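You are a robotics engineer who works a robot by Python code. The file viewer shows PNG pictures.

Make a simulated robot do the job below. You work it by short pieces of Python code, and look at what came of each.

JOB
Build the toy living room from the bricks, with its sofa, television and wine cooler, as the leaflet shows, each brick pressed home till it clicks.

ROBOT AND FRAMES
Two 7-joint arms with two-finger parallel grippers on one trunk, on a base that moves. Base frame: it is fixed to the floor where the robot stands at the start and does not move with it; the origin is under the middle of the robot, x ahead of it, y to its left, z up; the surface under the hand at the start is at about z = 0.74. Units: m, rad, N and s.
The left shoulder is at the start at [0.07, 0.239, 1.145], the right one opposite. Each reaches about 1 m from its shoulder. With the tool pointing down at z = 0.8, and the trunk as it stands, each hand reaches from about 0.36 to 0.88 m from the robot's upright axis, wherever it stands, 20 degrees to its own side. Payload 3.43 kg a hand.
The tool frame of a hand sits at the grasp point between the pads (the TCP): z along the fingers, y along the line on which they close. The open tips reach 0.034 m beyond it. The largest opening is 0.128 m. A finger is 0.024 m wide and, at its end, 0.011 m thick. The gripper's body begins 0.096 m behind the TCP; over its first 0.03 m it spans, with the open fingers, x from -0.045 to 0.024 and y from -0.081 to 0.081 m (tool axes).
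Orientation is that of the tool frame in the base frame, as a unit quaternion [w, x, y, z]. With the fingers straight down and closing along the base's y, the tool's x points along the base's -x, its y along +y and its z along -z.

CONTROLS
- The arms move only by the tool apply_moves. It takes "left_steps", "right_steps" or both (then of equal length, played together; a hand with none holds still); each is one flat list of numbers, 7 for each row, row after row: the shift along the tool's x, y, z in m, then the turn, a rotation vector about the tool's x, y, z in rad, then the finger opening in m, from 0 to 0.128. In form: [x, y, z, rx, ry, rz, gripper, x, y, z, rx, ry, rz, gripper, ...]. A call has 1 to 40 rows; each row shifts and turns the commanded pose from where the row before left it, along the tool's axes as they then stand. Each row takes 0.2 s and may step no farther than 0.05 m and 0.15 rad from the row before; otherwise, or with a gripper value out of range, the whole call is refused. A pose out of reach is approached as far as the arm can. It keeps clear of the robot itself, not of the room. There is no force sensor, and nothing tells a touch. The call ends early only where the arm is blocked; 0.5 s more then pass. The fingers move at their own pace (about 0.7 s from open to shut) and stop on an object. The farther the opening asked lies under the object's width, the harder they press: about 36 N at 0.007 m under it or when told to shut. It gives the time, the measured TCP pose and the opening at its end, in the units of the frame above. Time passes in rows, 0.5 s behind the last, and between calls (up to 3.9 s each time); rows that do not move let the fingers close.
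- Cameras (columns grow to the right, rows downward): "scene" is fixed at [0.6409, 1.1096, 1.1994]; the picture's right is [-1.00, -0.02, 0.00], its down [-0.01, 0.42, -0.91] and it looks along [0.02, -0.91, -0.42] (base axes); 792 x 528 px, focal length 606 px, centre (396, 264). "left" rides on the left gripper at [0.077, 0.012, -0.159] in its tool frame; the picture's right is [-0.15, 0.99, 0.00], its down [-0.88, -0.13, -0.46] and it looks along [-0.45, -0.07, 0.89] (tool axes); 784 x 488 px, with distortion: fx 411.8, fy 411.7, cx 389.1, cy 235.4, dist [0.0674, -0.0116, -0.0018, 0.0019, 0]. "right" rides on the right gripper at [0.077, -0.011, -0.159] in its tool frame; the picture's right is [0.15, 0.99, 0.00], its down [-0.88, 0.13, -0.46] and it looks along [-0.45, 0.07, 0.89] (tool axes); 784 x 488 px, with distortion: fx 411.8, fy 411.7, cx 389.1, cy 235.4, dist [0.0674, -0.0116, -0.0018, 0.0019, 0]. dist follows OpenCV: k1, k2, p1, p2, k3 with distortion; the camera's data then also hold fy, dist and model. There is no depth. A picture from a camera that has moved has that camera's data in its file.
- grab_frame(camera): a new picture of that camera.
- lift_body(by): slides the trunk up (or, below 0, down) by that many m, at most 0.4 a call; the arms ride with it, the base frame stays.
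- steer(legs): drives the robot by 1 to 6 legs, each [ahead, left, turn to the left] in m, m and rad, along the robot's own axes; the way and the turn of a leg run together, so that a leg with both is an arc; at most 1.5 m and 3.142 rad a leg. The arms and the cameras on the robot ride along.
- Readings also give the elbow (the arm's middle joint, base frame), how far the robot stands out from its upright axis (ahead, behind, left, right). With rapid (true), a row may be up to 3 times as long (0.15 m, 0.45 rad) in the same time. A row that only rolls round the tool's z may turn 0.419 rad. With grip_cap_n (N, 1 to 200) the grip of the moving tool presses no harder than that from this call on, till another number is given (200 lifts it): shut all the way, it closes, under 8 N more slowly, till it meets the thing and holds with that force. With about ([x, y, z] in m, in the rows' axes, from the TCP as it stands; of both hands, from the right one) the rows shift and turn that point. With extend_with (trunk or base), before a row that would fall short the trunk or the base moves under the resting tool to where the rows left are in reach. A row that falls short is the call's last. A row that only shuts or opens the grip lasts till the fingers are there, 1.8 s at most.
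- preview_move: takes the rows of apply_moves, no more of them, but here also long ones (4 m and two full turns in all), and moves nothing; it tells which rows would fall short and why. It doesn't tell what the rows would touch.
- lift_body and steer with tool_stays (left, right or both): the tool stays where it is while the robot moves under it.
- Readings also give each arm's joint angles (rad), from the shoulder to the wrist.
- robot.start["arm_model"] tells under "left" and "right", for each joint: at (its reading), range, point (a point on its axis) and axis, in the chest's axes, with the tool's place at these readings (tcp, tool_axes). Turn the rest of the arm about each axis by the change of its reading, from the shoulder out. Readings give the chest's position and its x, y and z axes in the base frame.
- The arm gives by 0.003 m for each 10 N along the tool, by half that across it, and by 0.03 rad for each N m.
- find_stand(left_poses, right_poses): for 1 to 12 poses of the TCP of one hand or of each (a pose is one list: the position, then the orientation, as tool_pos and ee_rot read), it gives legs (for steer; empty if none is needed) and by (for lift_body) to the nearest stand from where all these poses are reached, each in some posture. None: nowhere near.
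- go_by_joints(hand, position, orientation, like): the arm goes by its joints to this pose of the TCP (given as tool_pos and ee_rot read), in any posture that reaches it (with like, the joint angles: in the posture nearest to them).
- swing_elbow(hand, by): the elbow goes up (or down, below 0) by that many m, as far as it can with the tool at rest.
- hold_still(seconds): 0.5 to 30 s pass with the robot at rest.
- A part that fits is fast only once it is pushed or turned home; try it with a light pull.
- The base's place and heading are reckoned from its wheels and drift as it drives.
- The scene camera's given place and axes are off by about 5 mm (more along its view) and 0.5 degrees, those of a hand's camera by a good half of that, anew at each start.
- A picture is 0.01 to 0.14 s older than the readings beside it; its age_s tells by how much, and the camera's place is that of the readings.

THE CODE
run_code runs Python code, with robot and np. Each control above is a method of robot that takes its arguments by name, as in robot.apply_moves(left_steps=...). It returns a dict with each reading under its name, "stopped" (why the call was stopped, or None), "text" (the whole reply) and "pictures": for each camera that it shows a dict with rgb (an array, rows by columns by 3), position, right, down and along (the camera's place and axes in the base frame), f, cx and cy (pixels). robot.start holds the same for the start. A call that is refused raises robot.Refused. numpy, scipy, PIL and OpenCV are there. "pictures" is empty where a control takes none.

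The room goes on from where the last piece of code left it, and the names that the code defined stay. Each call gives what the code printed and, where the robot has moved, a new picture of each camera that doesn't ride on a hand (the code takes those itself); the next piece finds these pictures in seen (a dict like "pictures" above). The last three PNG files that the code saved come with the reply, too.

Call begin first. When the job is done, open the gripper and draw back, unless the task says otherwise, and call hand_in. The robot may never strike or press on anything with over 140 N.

Request:
begin()

```text
The code runs in /workdir/runs/start0.
t: 0.0
left_tool_pos: [0.6043, 0.4454, 0.986]
left_ee_rot: [-0.001, 0.0, 1.0, -0.001]
left_gripper_width: 0.128
left_joint angles: [1.257, 0.979, -0.869, 1.641, 1.41, -2.012, 0.562]
left_elbow: [0.322, 0.5833, 1.0872]
right_tool_pos: [0.5197, -0.055, 0.9913]
right_ee_rot: [-0.001, 0.001, 1.0, -0.001]
right_gripper_width: 0.1279
right_joint angles: [1.403, 0.36, -1.11, 1.957, -1.574, 1.998, -1.585]
right_elbow: [0.4817, -0.3645, 1.0898]
trunk travel left (down, up): [-0.625, 0.315]
robot x, y, heading: [0.0003, 0.0002, 0.003]
stands out: [0.662, 0.299, 0.667, 0.437]
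chest position: [0.0041, 0.0008, 1.1443]
chest axes: [[1.0, 0.0, -0.0042], [0.0, 1.0, -0.0013], [0.0042, 0.0013, 1.0]]
at 0 s; pictures: scene
```

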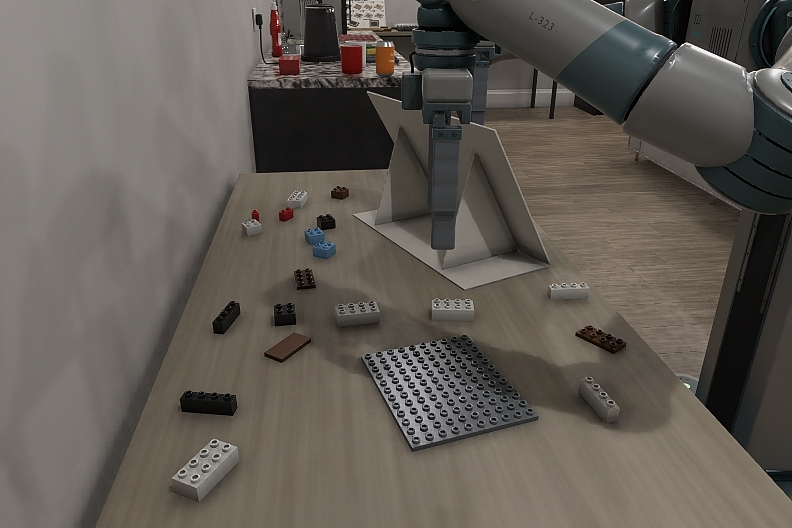

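```python
from PIL import Image
import cv2, json
print(robot.start.keys())
print(robot.start['arm_model'])
for c in ['left','right']:
    r=robot.grab_frame(camera=c)
    p=r['pictures'][c]
    print({k:v for k,v in p.items() if k!='rgb'})
    Image.fromarray(p['rgb']).save(f'{c}.png')
print(r['text'])
```

```text
dict_keys(['stopped', 'text', 't', 'left_tool_pos', 'left_ee_rot', 'left_gripper_width', 'left_joint angles', 'left_elbow', 'right_tool_pos', 'right_ee_rot', 'right_gripper_width', 'right_joint angles', 'right_elbow', 'trunk travel left (down, up)', 'robot x, y, heading', 'stands out', 'chest position', 'chest axes', 'pictures', 'arm_model'])
{'left': {'at': [1.25699, 0.9793, -0.8697, 1.64009, 1.40988, -2.01184, 0.56287], 'range': [[-1.15192, 2.96706], [-0.40143, 2.56563], [-2.56563, 2.56563], [0.03491, 2.51327], [-2.86234, 2.86234], [-2.00713, 2.00713], [-3.00197, 3.00197]], 'point': [[0.0651, 0.1618, 0.0009], [0.0651, 0.2379, 0.001], [0.1334, 0.3446, -0.0207], [0.3188, 0.5797, -0.0576], [0.42, 0.5538, -0.0157], [0.5944, 0.4432, 0.083], [0.5948, 0.4433, 0.028]], 'axis': [[0.0, -1.0, -0.0013], [0.3047, -0.0013, 0.9525], [-0.5311, -0.8304, 0.1688], [0.2772, -0.3585, -0.8914], [-0.762, 0.4831, -0.4312], [-0.5332, -0.846, -0.0054], [-0.007, -0.002, 1.0]], 'slides': [False, False, False, False, False, False, False], 'tcp': [0.596, 0.4437, -0.153], 'tool_axes': [[-1.0, -0.0004, -0.007], [-0.0005, 1.0, 0.002], [0.007, 0.002, -1.0]]}, 'right': {'at': [1.40394, 0.36024, -1.1109, 1.95582, -1.57376, 1.99893, -1.58389], 'range': [[-1.15192, 2.96706], [-0.40143, 2.56563], [-2.56563, 2.56563], [0.03491, 2.51327], [-2.86234, 2.86234], [-2.00713, 2.00713], [-3.00197, 3.00197]], 'point': [[0.0651, -0.1648, 0.0004], [0.0651, -0.241, 0.0003], [0.1838, -0.2862, -0.0192], [0.4733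, -0.3645, -0.0521], [0.5069, -0.267, -0.0071], [0.5088, -0.0589, 0.0883], [0.5092, -0.0588, 0.0333]], 'axis': [[0.0, -1.0, -0.0013], [-0.1619, 0.0013, -0.9868], [0.9235, -0.3522, -0.152], [-0.0093, -0.4166, 0.909], [0.0086, 0.909, 0.4167], [-0.9999, 0.013, -0.0075], [0.0075, 0.0016, -1.0]], 'slides': [False, False, False, False, False, False, False], 'tcp': [0.5106, -0.0585, -0.1477], 'tool_axes': [[-1.0, -0.0001, -0.0075], [-0.0002, 1.0, 0.0016], [0.0075, 0.0016, -1.0]]}}
{'position': array([0.5291, 0.4572, 1.1445]), 'right': array([ 1.446e-01,  9.895e-01, -5.000e-04]), 'down': array([ 0.8811, -0.1285,  0.4552]), 'along': array([ 0.4504, -0.0662, -0.8904]), 'f': 411.8, 'cx': 389.1, 'cy': 235.4, 'fy': 411.7, 'dist': array([ 0.0674, -0.0116, -0.0018,  0.0019,  0.    ]), 'model': 'radial', 'age_s': 0.02}
{'position': array([ 0.442 , -0.0676,  1.1522]), 'right': array([-1.457e-01,  9.893e-01, -1.000e-04]), 'down': array([0.8813, 0.1299, 0.4544]), 'along': array([ 0.4495,  0.0662, -0.8908]), 'f': 411.8, 'cx': 389.1, 'cy': 235.4, 'fy': 411.7, 'dist': array([ 0.0674, -0.0116, -0.0018,  0.0019,  0.    ]), 'model': 'radial', 'age_s': 0.026}
taken
at 0 s; pictures: left.png, right.png
```

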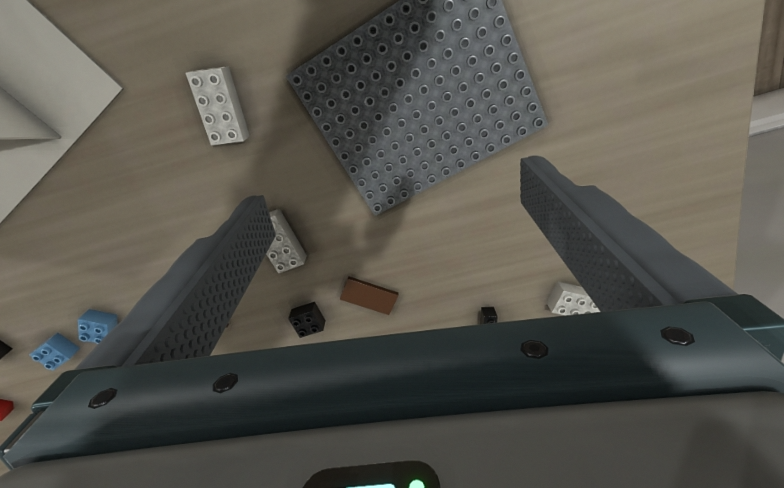

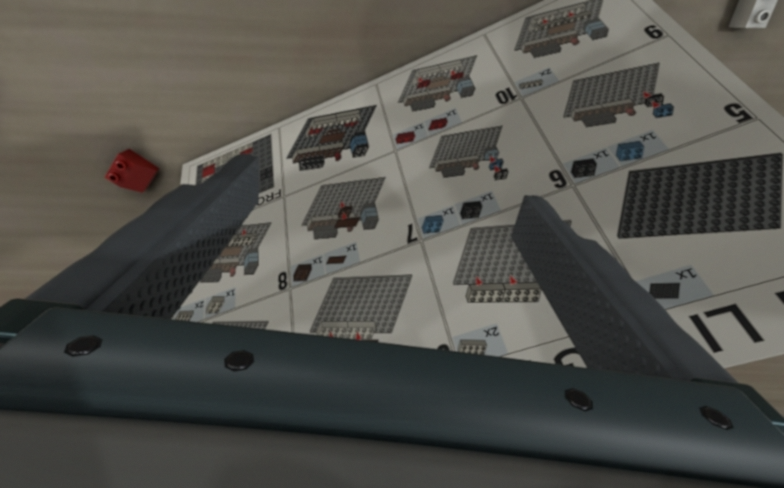

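```python
from scipy.spatial.transform import Rotation as Rot
def q2R(q): return Rot.from_quat([q[1],q[2],q[3],q[0]]).as_matrix()
def R2q(R):
    q=Rot.from_matrix(R).as_quat(); return [q[3],q[0],q[1],q[2]]
def camR(p): return np.array([p['right'],p['down'],p['along']]).T
def K_of(p): return np.array([[p['f'],0,p['cx']],[0,p.get('fy',p['f']),p['cy']],[0,0,1.]])
def D_of(p): return np.array(p.get('dist',np.zeros(5)),float)
def ray(p,uv):
    uv=np.array(uv,float).reshape(-1,1,2)
    n=cv2.undistortPoints(uv,K_of(p),D_of(p)).reshape(-1,2)
    d=np.c_[n,np.ones(len(n))]@camR(p).T
    return d
def bp(p,uv,z):
    d=ray(p,uv); o=np.array(p['position'])
    t=(z-o[2])/d[:,2]
    return (o+d*t[:,None]).squeeze()
def proj(p,X):
    X=np.array(X,float).reshape(-1,3)
    Xc=(X-np.array(p['position']))@camR(p)
    uv,_=cv2.projectPoints(Xc,np.zeros(3),np.zeros(3),K_of(p),D_of(p))
    return uv.reshape(-1,2).squeeze()
def save(img,name,scale=1,box=None,rot=False):
    if box is not None:
        img=img[box[1]:box[3],box[0]:box[2]]
    if scale!=1: img=cv2.resize(img,None,fx=scale,fy=scale,interpolation=cv2.INTER_CUBIC)
    if rot: img=img[::-1,::-1]
    Image.fromarray(np.ascontiguousarray(img)).save(name)
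S0=robot.start['pictures']['scene']
save(S0['rgb'],'s.png',2.5,(150,80,680,510))
R0=r['pictures']['right']
save(R0['rgb'],'r.png',2,rot=True)
for uv in [(353,214),(472,289),(550,265),(364,357),(466,336),(538,416),(412,449),(240,173),(100,520),(700,392)]:
    print(uv,bp(S0,uv,0.74).round(3))
```

```text
(353, 214) [ 0.76  -0.128  0.74 ]
(472, 289) [0.534 0.222 0.74 ]
(550, 265) [0.386 0.126 0.74 ]
(364, 357) [0.698 0.424 0.74 ]
(466, 336) [0.556 0.368 0.74 ]
(538, 416) [0.487 0.542 0.74 ]
(412, 449) [0.634 0.6   0.74 ]
(240, 173) [ 1.084 -0.432  0.74 ]
(100, 520) [0.928 0.701 0.74 ]
(700, 392) [0.278 0.492 0.74 ]
at 0 s; pictures: s.png, r.png
```

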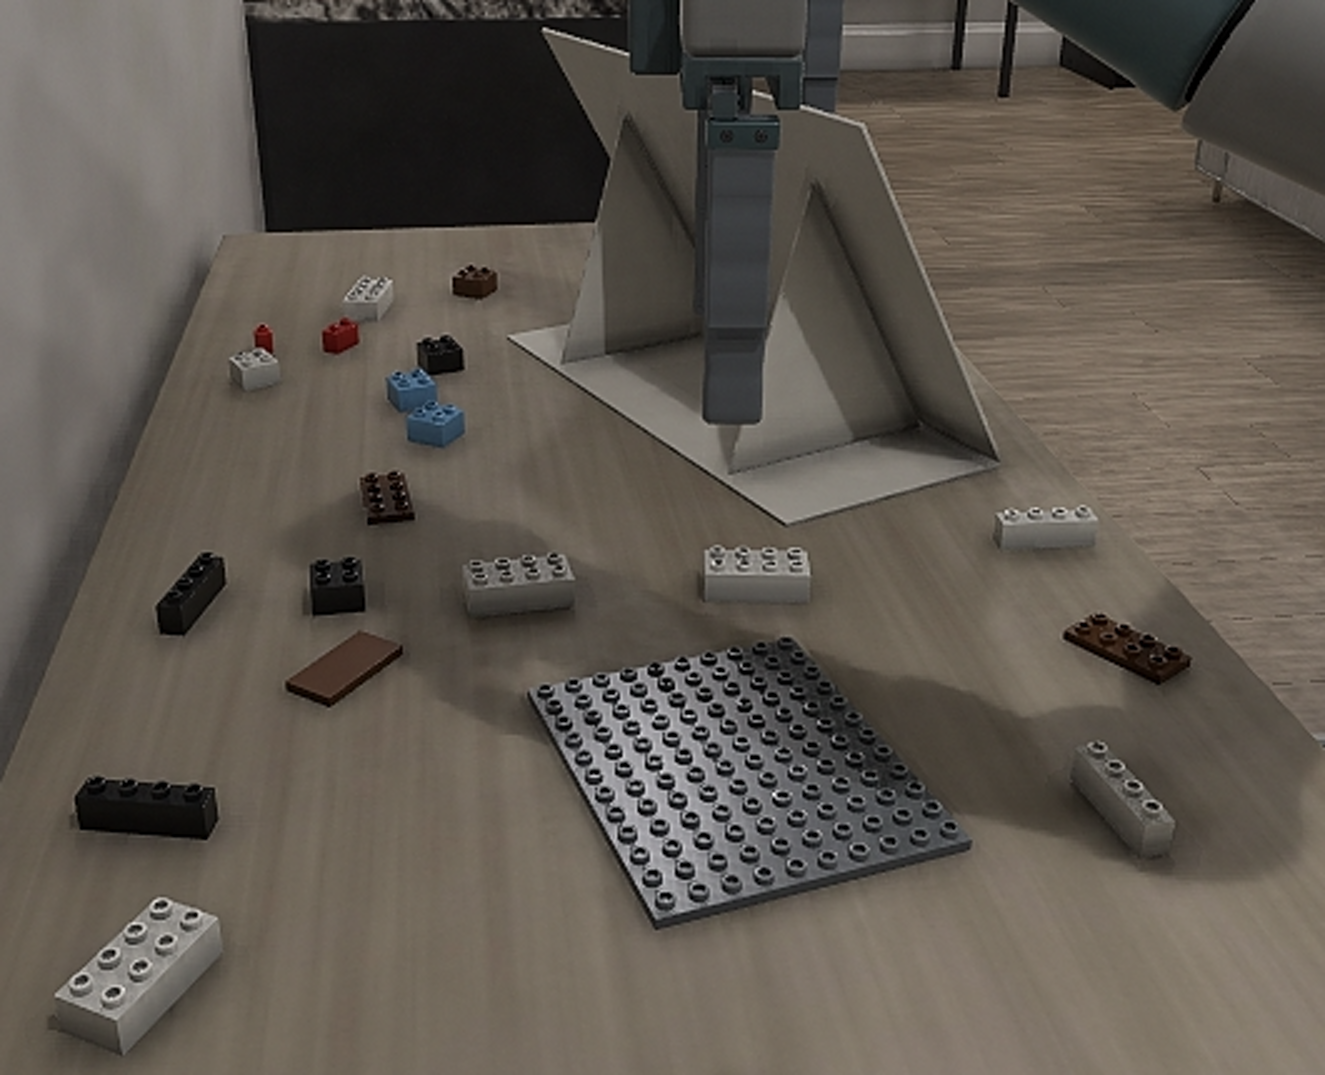

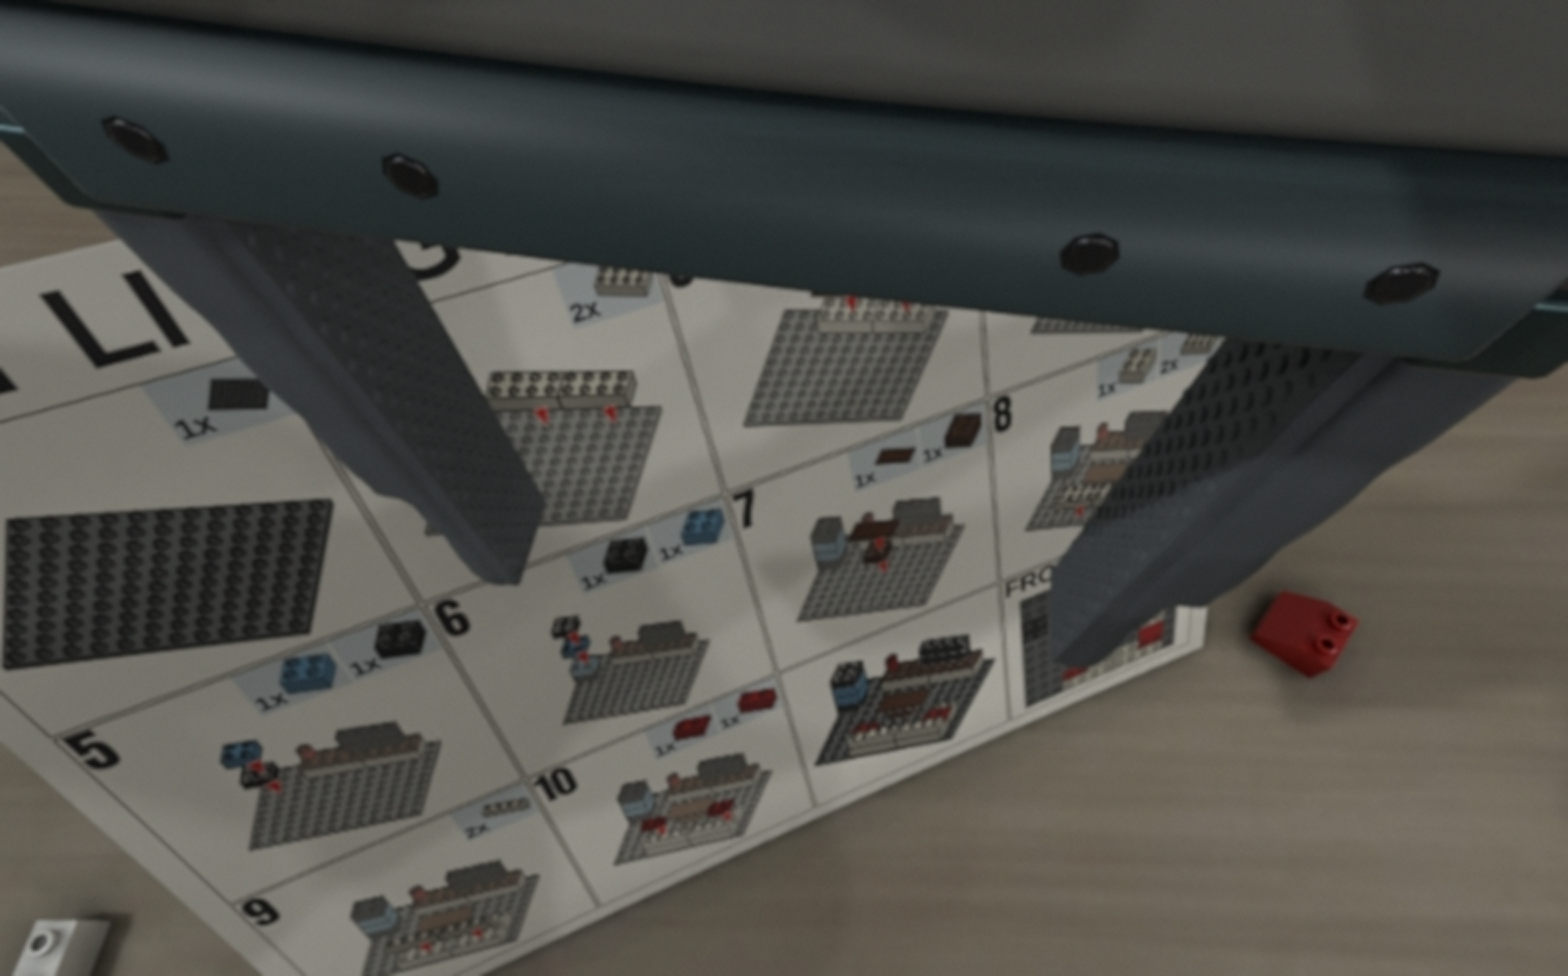

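```python
def plane_hit(p,uv,P0,n):
    d=ray(p,uv); o=np.array(p['position'])
    t=((np.array(P0)-o)@n)/(d@n)
    return (o+d*t[:,None]).squeeze()
A=bp(S0,(550,265),0.74); B=bp(S0,(472,289),0.74); C=bp(S0,(353,214),0.74)
e=(C-B)/np.linalg.norm(C-B); print(e, np.linalg.norm(C-B))
print('near top',plane_hit(S0,(496,129),A,e))
print('far top',plane_hit(S0,(367,92),C,e))
print('r cam bottom corner', bp(R0,(182,163),0.74), 'red', bp(R0,(132,172),0.75))
print(robot.start['text'])
```

```text
[ 0.54258318 -0.84000208  0.        ] 0.41614960462764516
near top [0.51055098 0.20601915 0.999943  ]
far top [ 0.72535539 -0.15018346  0.99517556]
r cam bottom corner [ 0.59920548 -0.25738885  0.74      ] red [ 0.61250732 -0.30154517  0.75      ]
t: 0.0
left_tool_pos: [0.6043, 0.4454, 0.986]
left_ee_rot: [-0.001, 0.0, 1.0, -0.001]
left_gripper_width: 0.128
left_joint angles: [1.257, 0.979, -0.869, 1.641, 1.41, -2.012, 0.562]
left_elbow: [0.322, 0.5833, 1.0872]
right_tool_pos: [0.5197, -0.055, 0.9913]
right_ee_rot: [-0.001, 0.001, 1.0, -0.001]
right_gripper_width: 0.1279
right_joint angles: [1.403, 0.36, -1.11, 1.957, -1.574, 1.998, -1.585]
right_elbow: [0.4817, -0.3645, 1.0898]
trunk travel left (down, up): [-0.625, 0.315]
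robot x, y, heading: [0.0003, 0.0002, 0.003]
stands out: [0.662, 0.299, 0.667, 0.437]
chest position: [0.0041, 0.0008, 1.1443]
chest axes: [[1.0, 0.0, -0.0042], [0.0, 1.0, -0.0013], [0.0042, 0.0013, 1.0]]
at 0 s; pictures: none, as the robot has not moved
```

```python
ST={'last':robot.start}
def upd(r):
    if 'left_tool_pos' in r: ST['last']=r
    return r
def pose(h):
    r=ST['last']; return np.array(r[h+'_tool_pos'],float), q2R(r[h+'_ee_rot'])
print(robot.start['left_tool_pos'],robot.start['left_ee_rot'], r.keys())
CMD={h:list(pose(h)) for h in ['left','right']}
GR={'left':0.128,'right':0.128}
def rows_to(p0,R0,p1,R1,g,step=0.04,astep=0.12,nmin=1):
    rv=Rot.from_matrix(R0.T@R1).as_rotvec()
    n=int(max(nmin,np.ceil(np.linalg.norm(p1-p0)/step-1e-9),np.ceil(np.linalg.norm(rv)/astep-1e-9)))
    rows=[];R=R0.copy()
    for i in range(n):
        d=R.T@((p1-p0)/n)
        rows.append(list(d)+list(rv/n)+[g])
        R=R@Rot.from_rotvec(rv/n).as_matrix()
    return rows
def flat(rows): return [float(x) for r in rows for x in r]
def move(h,p=None,R=None,g=None,step=0.04,astep=0.12,nmin=1,preview=False,quiet=False,**kw):
    p0,R0=CMD[h]
    p1=p0 if p is None else np.array(p,float); R1=R0 if R is None else R
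    gg=GR[h] if g is None else g
    rows=rows_to(p0,R0,p1,R1,gg,step,astep,nmin)
    if preview:
        return robot.preview_move(**{h+'_steps':flat(rows)})['text']
    GR[h]=gg
    for i in range(0,len(rows),40):
        r=upd(robot.apply_moves(**{h+'_steps':flat(rows[i:i+40])},**kw))
        if r['stopped']:
            print('STOPPED',r['stopped']); CMD[h]=list(pose(h)); print(r['text']); return r
    CMD[h]=[p1.copy(),R1.copy()]
    pm,Rm=pose(h)
    if not quiet:
        print(h,'at',pm.round(4),'err mm',((pm-p1)*1000).round(1),'rot err',Rot.from_matrix(Rm@R1.T).as_rotvec().round(4),'w',r[h+'_gripper_width'],'t',r['t'])
    return r
def Rdown(yaw=0,pitch=0):
    # yaw about base z; pitch>0 tilts fingers toward the yaw direction (away from camera side)
    return Rot.from_euler('z',yaw).as_matrix()@Rot.from_euler('y',-pitch).as_matrix()@np.diag([-1.,1,-1])
def grab(c):
    r=robot.grab_frame(camera=c); return r['pictures'][c]
CAMP={'left':np.array([0.077,0.012,-0.159]),'right':np.array([0.077,-0.011,-0.159])}
LN=np.array([-0.84*0.866,-0.543*0.866,0.5]); LE=np.array([0.543,-0.84,0]); LU=np.cross(LN,LE); print(LU)
LC=np.array([0.561,-0.0085,0.87])
yawL=np.arctan2(0.543,0.84)
RL=Rdown(yawL,np.radians(33))
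camp=LC+0.36*LN
tgt=camp-RL@CAMP['right']
print(tgt,RL)
print(move('right',tgt,RL,preview=True))
```

```text
[0.6043, 0.4454, 0.986] [-0.001, 0.0, 1.0, -0.001] dict_keys(['stopped', 'text', 'taken', 'pictures'])
[0.42       0.2715     0.86638883]
[ 0.42010864 -0.08647802  0.95858859] [[-0.70432517 -0.54287814  0.45739412]
 [-0.45529592  0.83981148  0.29567262]
 [-0.54463904  0.         -0.83867057]]
right hand would fall short: row 6, 7 (row 6: joint 4 at its end (1 is at the shoulder); short by 0.013 m and 0.087 rad; the last pose is in reach with the trunk moved by -0.2 m; with extend_with the robot looks for a place from which the rows are in reach)
at 0 s; pictures: scene
```

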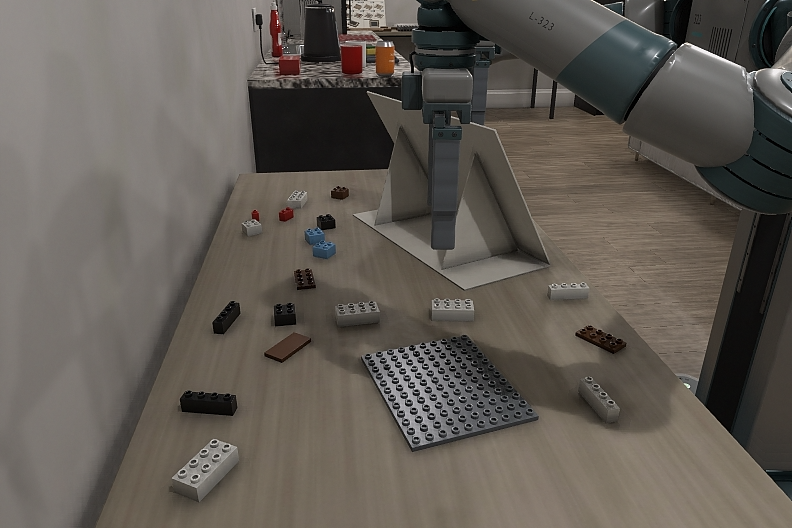

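```python
for pit in [33,25,18,10]:
  for d in [0.36,0.30]:
    R=Rdown(yawL+0.07,np.radians(pit))
    al=R@np.array([-0.45,0.07,0.89])
    camp=LC-d*al
    tgt=camp-R@CAMP['right']
    tip=tgt+R[:,2]*0.034
    print(pit,d,tgt.round(3),'tip clearance',((tip-LC)@LN).round(3),move('right',tgt,R,preview=True)[:120])
```

```text
33 0.36 [ 0.442 -0.115  0.959] tip clearance 0.151 right hand would fall short: row 7, 8 (row 7: joint 4 at its end (1 is at the shoulder); short by 0.01 m and 0.07 rad; t
33 0.3 [ 0.481 -0.081  0.929] tip clearance 0.091 every row is in reach
25 0.36 [ 0.453 -0.107  0.98 ] tip clearance 0.152 every row is in reach
25 0.3 [ 0.488 -0.075  0.943] tip clearance 0.093 every row is in reach
18 0.36 [ 0.465 -0.098  0.997] tip clearance 0.15 every row is in reach
18 0.3 [ 0.496 -0.07   0.955] tip clearance 0.093 every row is in reach
10 0.36 [ 0.48  -0.087  1.014] tip clearance 0.146 every row is in reach
10 0.3 [ 0.506 -0.062  0.966] tip clearance 0.091 every row is in reach
at 0 s; pictures: scene
```

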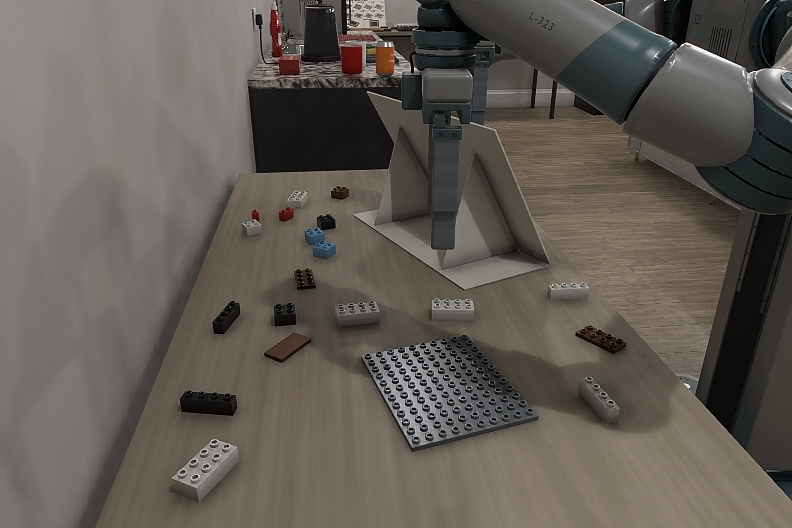

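```python
RL=Rdown(yawL+0.07,np.radians(25))
move('right',[0.453,-0.107,0.99],RL)
R1=grab('right'); save(R1['rgb'],'r.png',2,rot=True)
print(ST['last']['text'])
```

```text
right at [ 0.4526 -0.1087  0.9903] err mm [-0.4 -1.7  0.3] rot err [ 0.0014 -0.001   0.0004] w 0.1279 t 3.0
t: 3.0
left_tool_pos: [0.6045, 0.4451, 0.9862]
left_ee_rot: [-0.001, 0.0, 1.0, -0.001]
left_gripper_width: 0.128
left_joint angles: [1.253, 0.977, -0.866, 1.637, 1.407, -2.014, 0.56]
left_elbow: [0.3247, 0.5804, 1.0838]
right_tool_pos: [0.4526, -0.1087, 0.9903]
right_ee_rot: [0.206, -0.309, 0.926, 0.069]
right_gripper_width: 0.1279
right_joint angles: [1.522, 0.719, -1.274, 2.512, -1.78, 1.571, -2.019]
right_elbow: [0.4113, -0.4948, 1.1386]
right joints allow a turn about the tool's z of: [5.061, -1.047]
trunk travel left (down, up): [-0.625, 0.315]
robot x, y, heading: [0.0003, 0.0002, 0.003]
stands out: [0.662, 0.299, 0.666, 0.575]
chest position: [0.0036, 0.0003, 1.1453]
chest axes: [[1.0, 0.0, -0.0038], [0.0, 1.0, -0.0008], [0.0038, 0.0008, 1.0]]
at 3 s; pictures: scene, r.png
```

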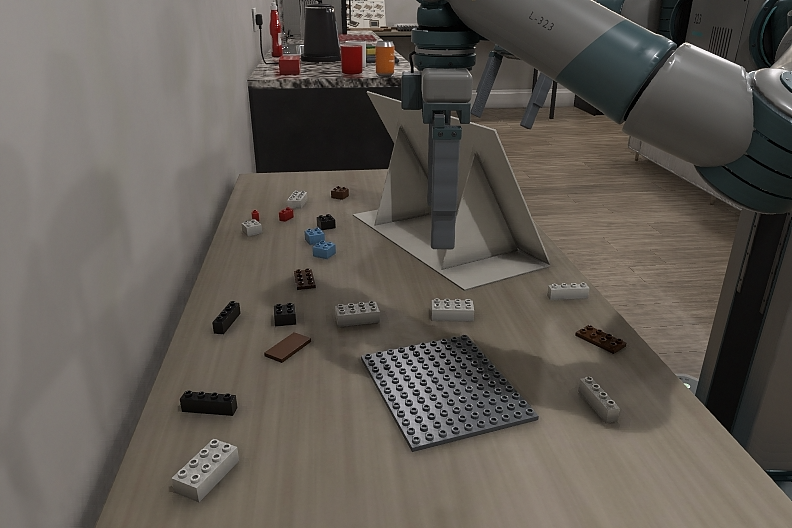

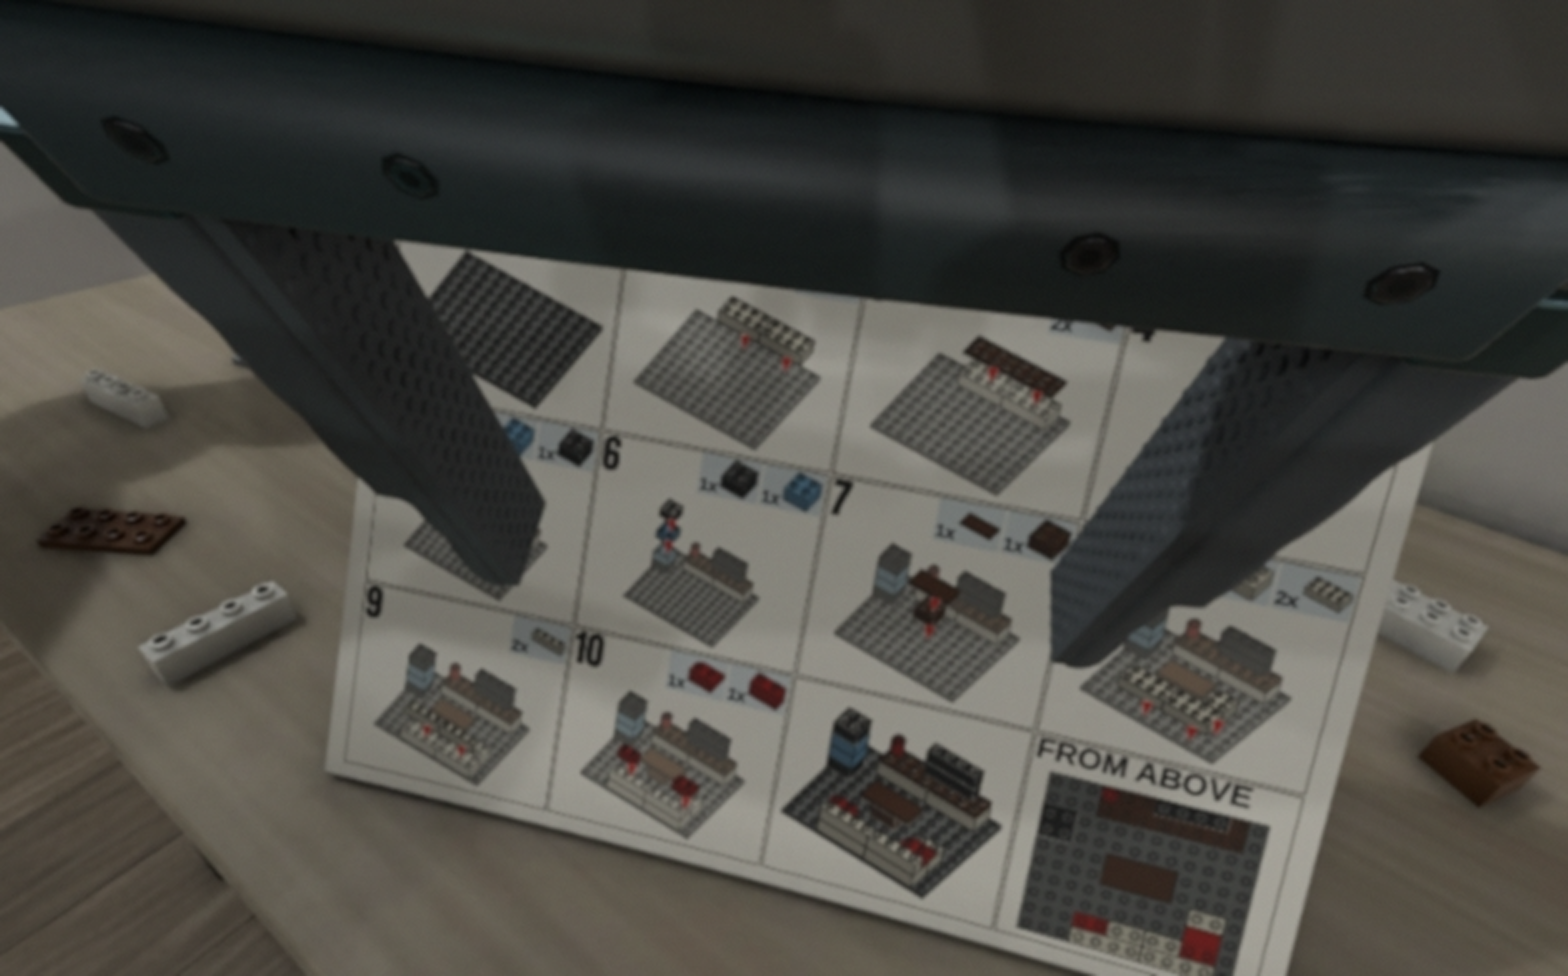

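```python
def unrot(uv,s=2): return (783.5-(uv[0]+0.5)/s+0.0,487.5-(uv[1]+0.5)/s)
print(bp(R1,unrot((328,773)),0.742), bp(R1,unrot((1060,970)),0.742), bp(R0,unrot((1205,650)),0.742))
def tri(obs):
    A=np.zeros((3,3));b=np.zeros(3)
    for p,uv in obs:
        d=ray(p,uv)[0]; d/=np.linalg.norm(d); M=np.eye(3)-np.outer(d,d); A+=M; b+=M@np.array(p['position'])
    X=np.linalg.solve(A,b)
    return X,[np.round(proj(p,X)-uv,1) for p,uv in obs]
pairs=[((422,603),(602,428)),((727,497),(830,473)),((528,779),(577,624)),((777,671),(797,675)),((1000,581),(1035,729)),((815,806),(763,862)),((598,905),(548,809))]
Xs=[]
for a,b in pairs:
    X,e=tri([(R0,unrot(a)),(R1,unrot(b))]); Xs.append(X)
    print(X.round(4),e,'plane coords',np.array([(X-LC)@LE,(X-LC)@LU,(X-LC)@LN]).round(4))
```

```text
[0.3817355  0.10751581 0.742     ] [ 0.55754287 -0.18611836  0.742     ] [ 0.59784016 -0.25761899  0.742     ]
[0.5153 0.0582 0.9064] [array([-0.1,  0.1]), array([ 0.1, -0.1])] plane coords [-0.0809  0.0305  0.0201]
[ 0.5653 -0.0287  0.907 ] [array([-0. ,  0.1]), array([ 0.1, -0.1])] plane coords [0.0193 0.0284 0.0249]
[0.4778 0.0342 0.8313] [array([-0.6,  0.6]), array([ 0.7, -0.1])] plane coords [-0.081  -0.0569  0.0211]
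[ 0.5311 -0.0502  0.8277] [array([-0.3,  0.3]), array([ 0.4, -0.1])] plane coords [ 0.0188 -0.0605  0.0202]
[ 0.5815 -0.1363  0.8304] [array([ 0., -0.]), array([ 0., -0.])] plane coords [ 0.1185 -0.0604  0.0254]
[ 0.493  -0.0729  0.7552] [array([-0.5,  0.5]), array([ 0.8, -0.2])] plane coords [ 0.0171 -0.1456  0.0224]
[0.4411 0.0143 0.7521] [array([-0.5,  0.5]), array([ 0.6, -0.1])] plane coords [-0.0843 -0.1463  0.0176]
at 3 s; pictures: none, as the robot has not moved
```

```python
Xs=np.array(Xs); c=Xs.mean(0); u,s,vt=np.linalg.svd(Xs-c); n=vt[2]*np.sign(vt[2]@LN); print(n,s)
LN=n; LE=np.cross([0,0,1],LN); LE/=np.linalg.norm(LE); LU=np.cross(LN,LE); print(LE,LU)
LO=Xs[3]-((Xs[3]-c)@LN)*LN  # junction of panels 6,7,10,11
print([(np.array([(X-LO)@LE,(X-LO)@LU])).round(4) for X in Xs])
def panel_c(i):
    r_,c_=divmod(i-1,4); return LO+LE*(c_-1.5)*0.1+LU*(1.5-r_)*0.088
def view_pose(h,T,d,yaw,pit,pix=(389,225)):
    R=Rdown(yaw,np.radians(pit))
    s=1 if h=='right' else -1
    cr=np.array([[0.15*s,0.99,0],[-0.88,0.13*s,-0.46],[-0.45,0.07*s,0.89]]).T
    v=cr@np.array([(pix[0]-389)/412,(pix[1]-235)/412,1]); v/=np.linalg.norm(v)
    return T-d*(R@v)-R@CAMP[h],R
def tips(p,R,g=0.128):
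    return np.array([p+R@np.array([x,y,0.034]) for x in(-.012,.012) for y in (-g/2-.011,g/2+.011)])
yawL=np.arctan2(-LN[1],-LN[0]); print(yawL)
for i in range(1,13):
    p,R=view_pose('right',panel_c(i),0.24,yawL,25)
    t=tips(p,R)
    print(i,p.round(3),((t-LO)@LN).min().round(3),t[:,2].min().round(3),move('right',p,R,preview=True)[:100])
```

```text
[-0.74871901 -0.44923392  0.48745125] [0.18585548 0.17535005 0.00333603]
[ 0.51449787 -0.85749166  0.        ] [0.41798538 0.25079263 0.8731502 ]
[array([-0.1011,  0.0892]), array([-0.0008,  0.0889]), array([-0.0998,  0.0019]), array([ 0., -0.]), array([0.0998, 0.0018]), array([-0.0002, -0.085 ]), array([-0.1017, -0.0875])]
0.5404219691021905
1 [0.469 0.082 0.985] 0.027 0.949 every row is in reach
2 [ 0.521 -0.004  0.985] 0.027 0.949 every row is in reach
3 [ 0.572 -0.09   0.985] 0.027 0.949 every row is in reach
4 [ 0.624 -0.176  0.985] 0.027 0.949 every row is in reach
5 [0.432 0.06  0.908] 0.027 0.872 every row is in reach
6 [ 0.484 -0.026  0.908] 0.027 0.872 every row is in reach
7 [ 0.535 -0.112  0.908] 0.027 0.872 every row is in reach
8 [ 0.587 -0.198  0.908] 0.027 0.872 every row is in reach
9 [0.396 0.038 0.831] 0.027 0.796 right hand would fall short: row 1, 2 (row 1: joint 4 at its end (1 is at the shoulder); short by 0.
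10 [ 0.447 -0.048  0.831] 0.027 0.796 every row is in reach
11 [ 0.499 -0.134  0.831] 0.027 0.796 every row is in reach
12 [ 0.55  -0.22   0.831] 0.027 0.796 every row is in reach
at 3 s; pictures: scene
```

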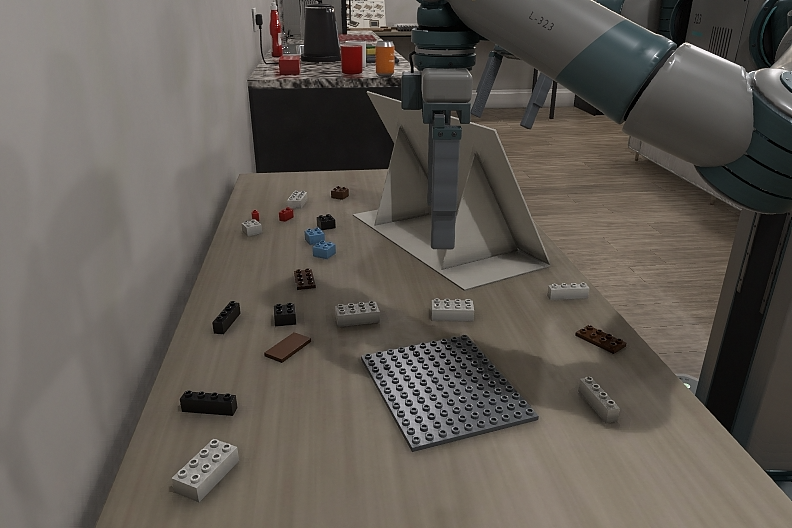

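```python
import time,datetime
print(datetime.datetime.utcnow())
def rectify(p,C,ex,ey,w,h,res):
    nx,ny=int(w/res),int(h/res)
    xs=(np.arange(nx)-nx/2+.5)*res; ys=(np.arange(ny)-ny/2+.5)*res
    X=C+xs[None,:,None]*ex+ys[:,None,None]*ey
    Xc=(X-np.array(p['position']))@camR(p)
    x=Xc[...,0]/Xc[...,2]; y=Xc[...,1]/Xc[...,2]
    k1,k2,p1,p2,k3=D_of(p); r2=x*x+y*y; f=1+k1*r2+k2*r2*r2+k3*r2**3
    xd=x*f+2*p1*x*y+p2*(r2+2*x*x); yd=y*f+p1*(r2+2*y*y)+2*p2*x*y
    K=K_of(p)
    return cv2.remap(p['rgb'],(xd*K[0,0]+K[0,2]).astype(np.float32),(yd*K[1,1]+K[1,2]).astype(np.float32),cv2.INTER_CUBIC)
def enh(im,sig=6,amt=1.2,gain=1.5):
    f=im.astype(np.float32); b=cv2.GaussianBlur(f,(0,0),sig)
    return np.clip((f+amt*(f-b))*gain,0,255).astype(np.uint8)
PAN={}
def shoot_panel(i,d=0.24,pit=25):
    p,R=view_pose('right',panel_c(i),d,yawL,pit)
    move('right',p,R,step=0.025)
    PAN[i]=[grab('right') for _ in range(2)]
def show_panel(i,name=None):
    im=np.mean([rectify(p,panel_c(i),LE,-LU,0.11,0.098,0.0001).astype(float) for p in PAN[i]],0)
    save(enh(im),name or f'p{i}.png')
for i in [2,3,4]:
    shoot_panel(i); show_panel(i)
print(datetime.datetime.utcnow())
```

```text
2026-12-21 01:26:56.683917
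right at [ 0.5183 -0.0048  0.9867] err mm [-2.3 -0.8  1.6] rot err [-0.0022  0.0002  0.0028] w 0.1279 t 4.6
right at [ 0.5714 -0.0917  0.9874] err mm [-0.7 -1.9  2.3] rot err [-0.0003 -0.0013  0.005 ] w 0.1279 t 6.0
right at [ 0.6218 -0.1778  0.9862] err mm [-1.7 -2.3  1.1] rot err [ 0.0016 -0.0008  0.0054] w 0.1279 t 7.3
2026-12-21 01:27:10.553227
at 7 s; pictures: scene, p2.png, p3.png, p4.png
```

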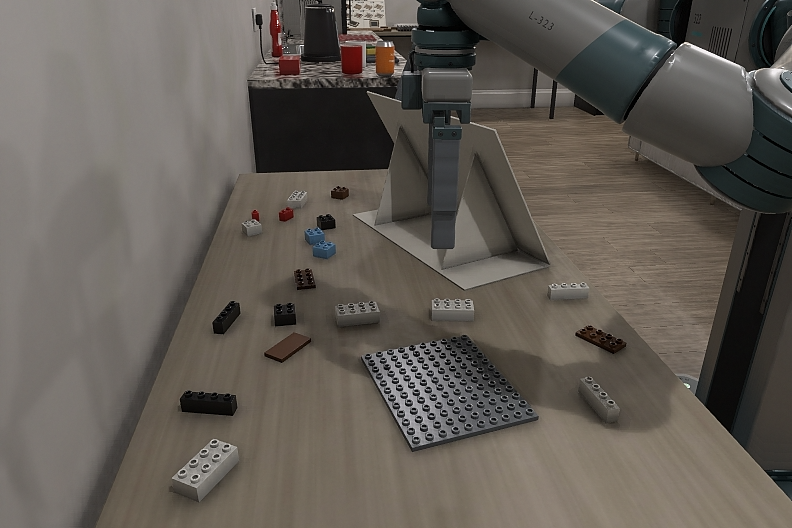

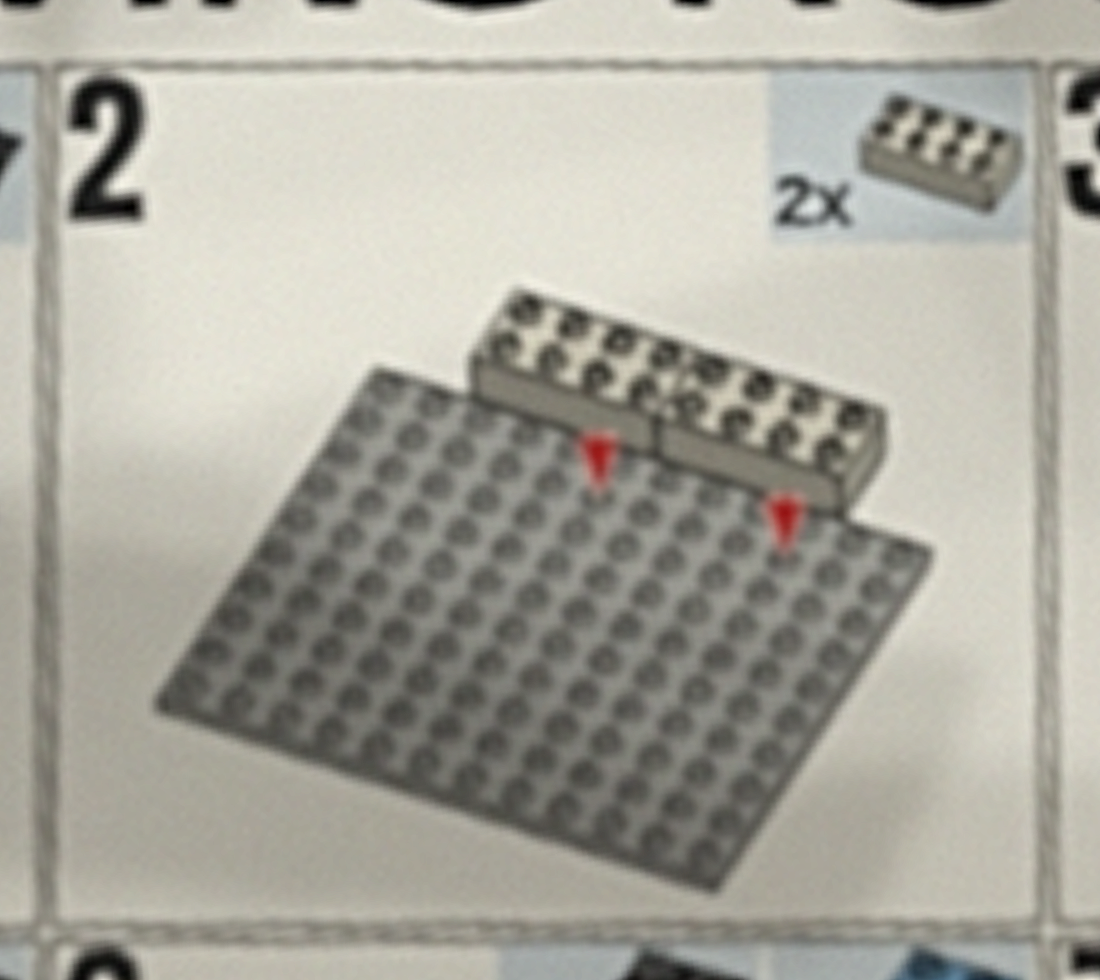

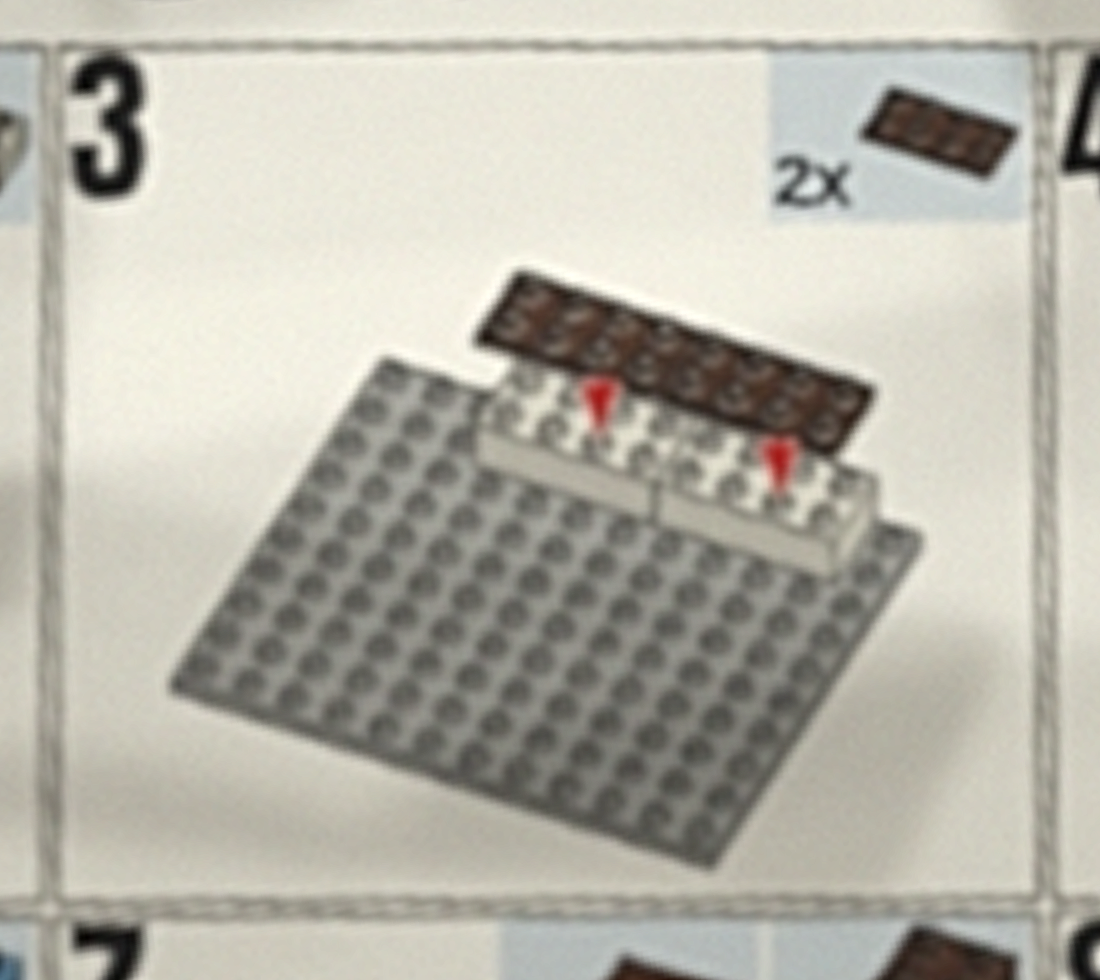

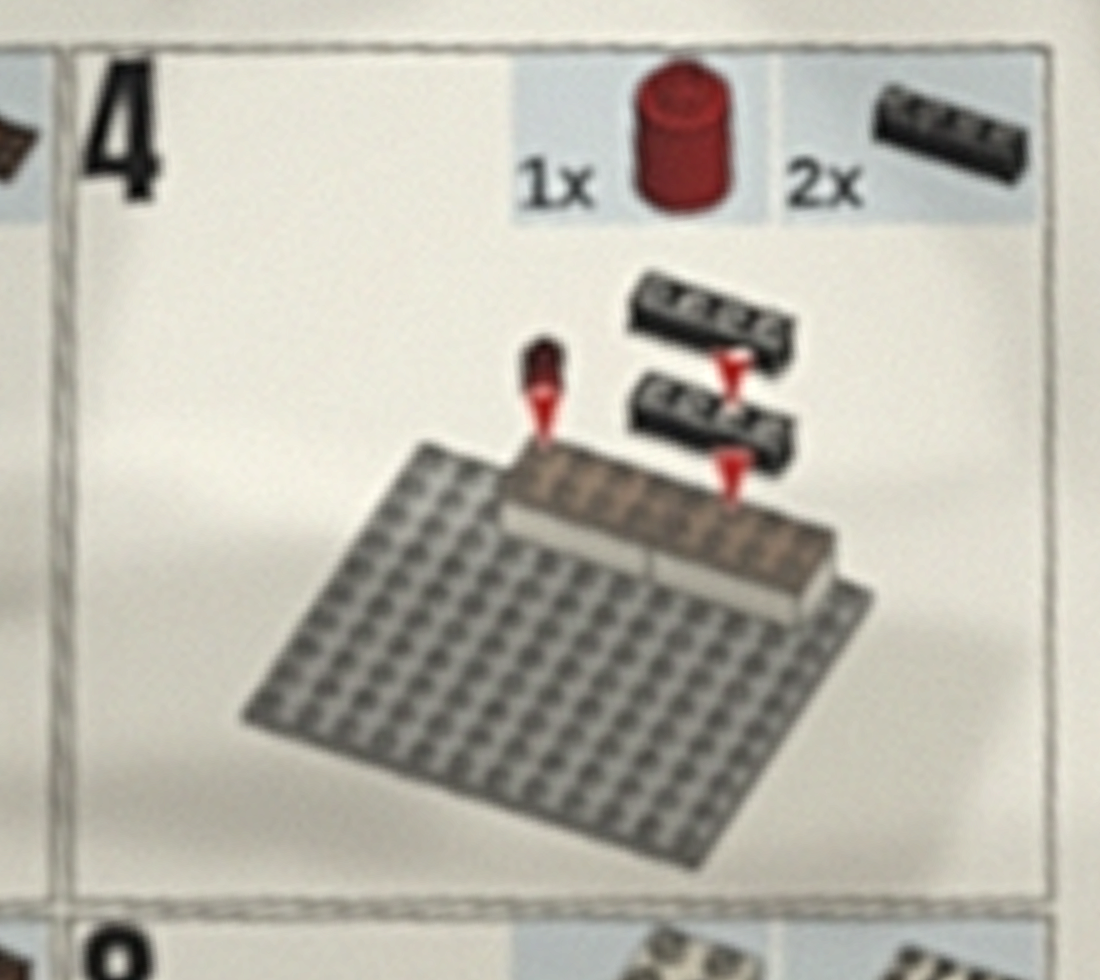

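```python
for i in [8,7,6]:
    shoot_panel(i); show_panel(i)
```

```text
right at [ 0.5859 -0.1995  0.91  ] err mm [-0.8 -1.9  1.8] rot err [-0.0003 -0.0013  0.005 ] w 0.1279 t 8.7
right at [ 0.5339 -0.1133  0.9105] err mm [-1.4 -1.4  2.3] rot err [-0.0021 -0.0018  0.0046] w 0.1279 t 10.1
right at [ 0.4827 -0.0285  0.9095] err mm [-1.1 -2.4  1.3] rot err [-0.0021 -0.0018  0.0046] w 0.1279 t 11.5
at 12 s; pictures: scene, p8.png, p7.png, p6.png
```

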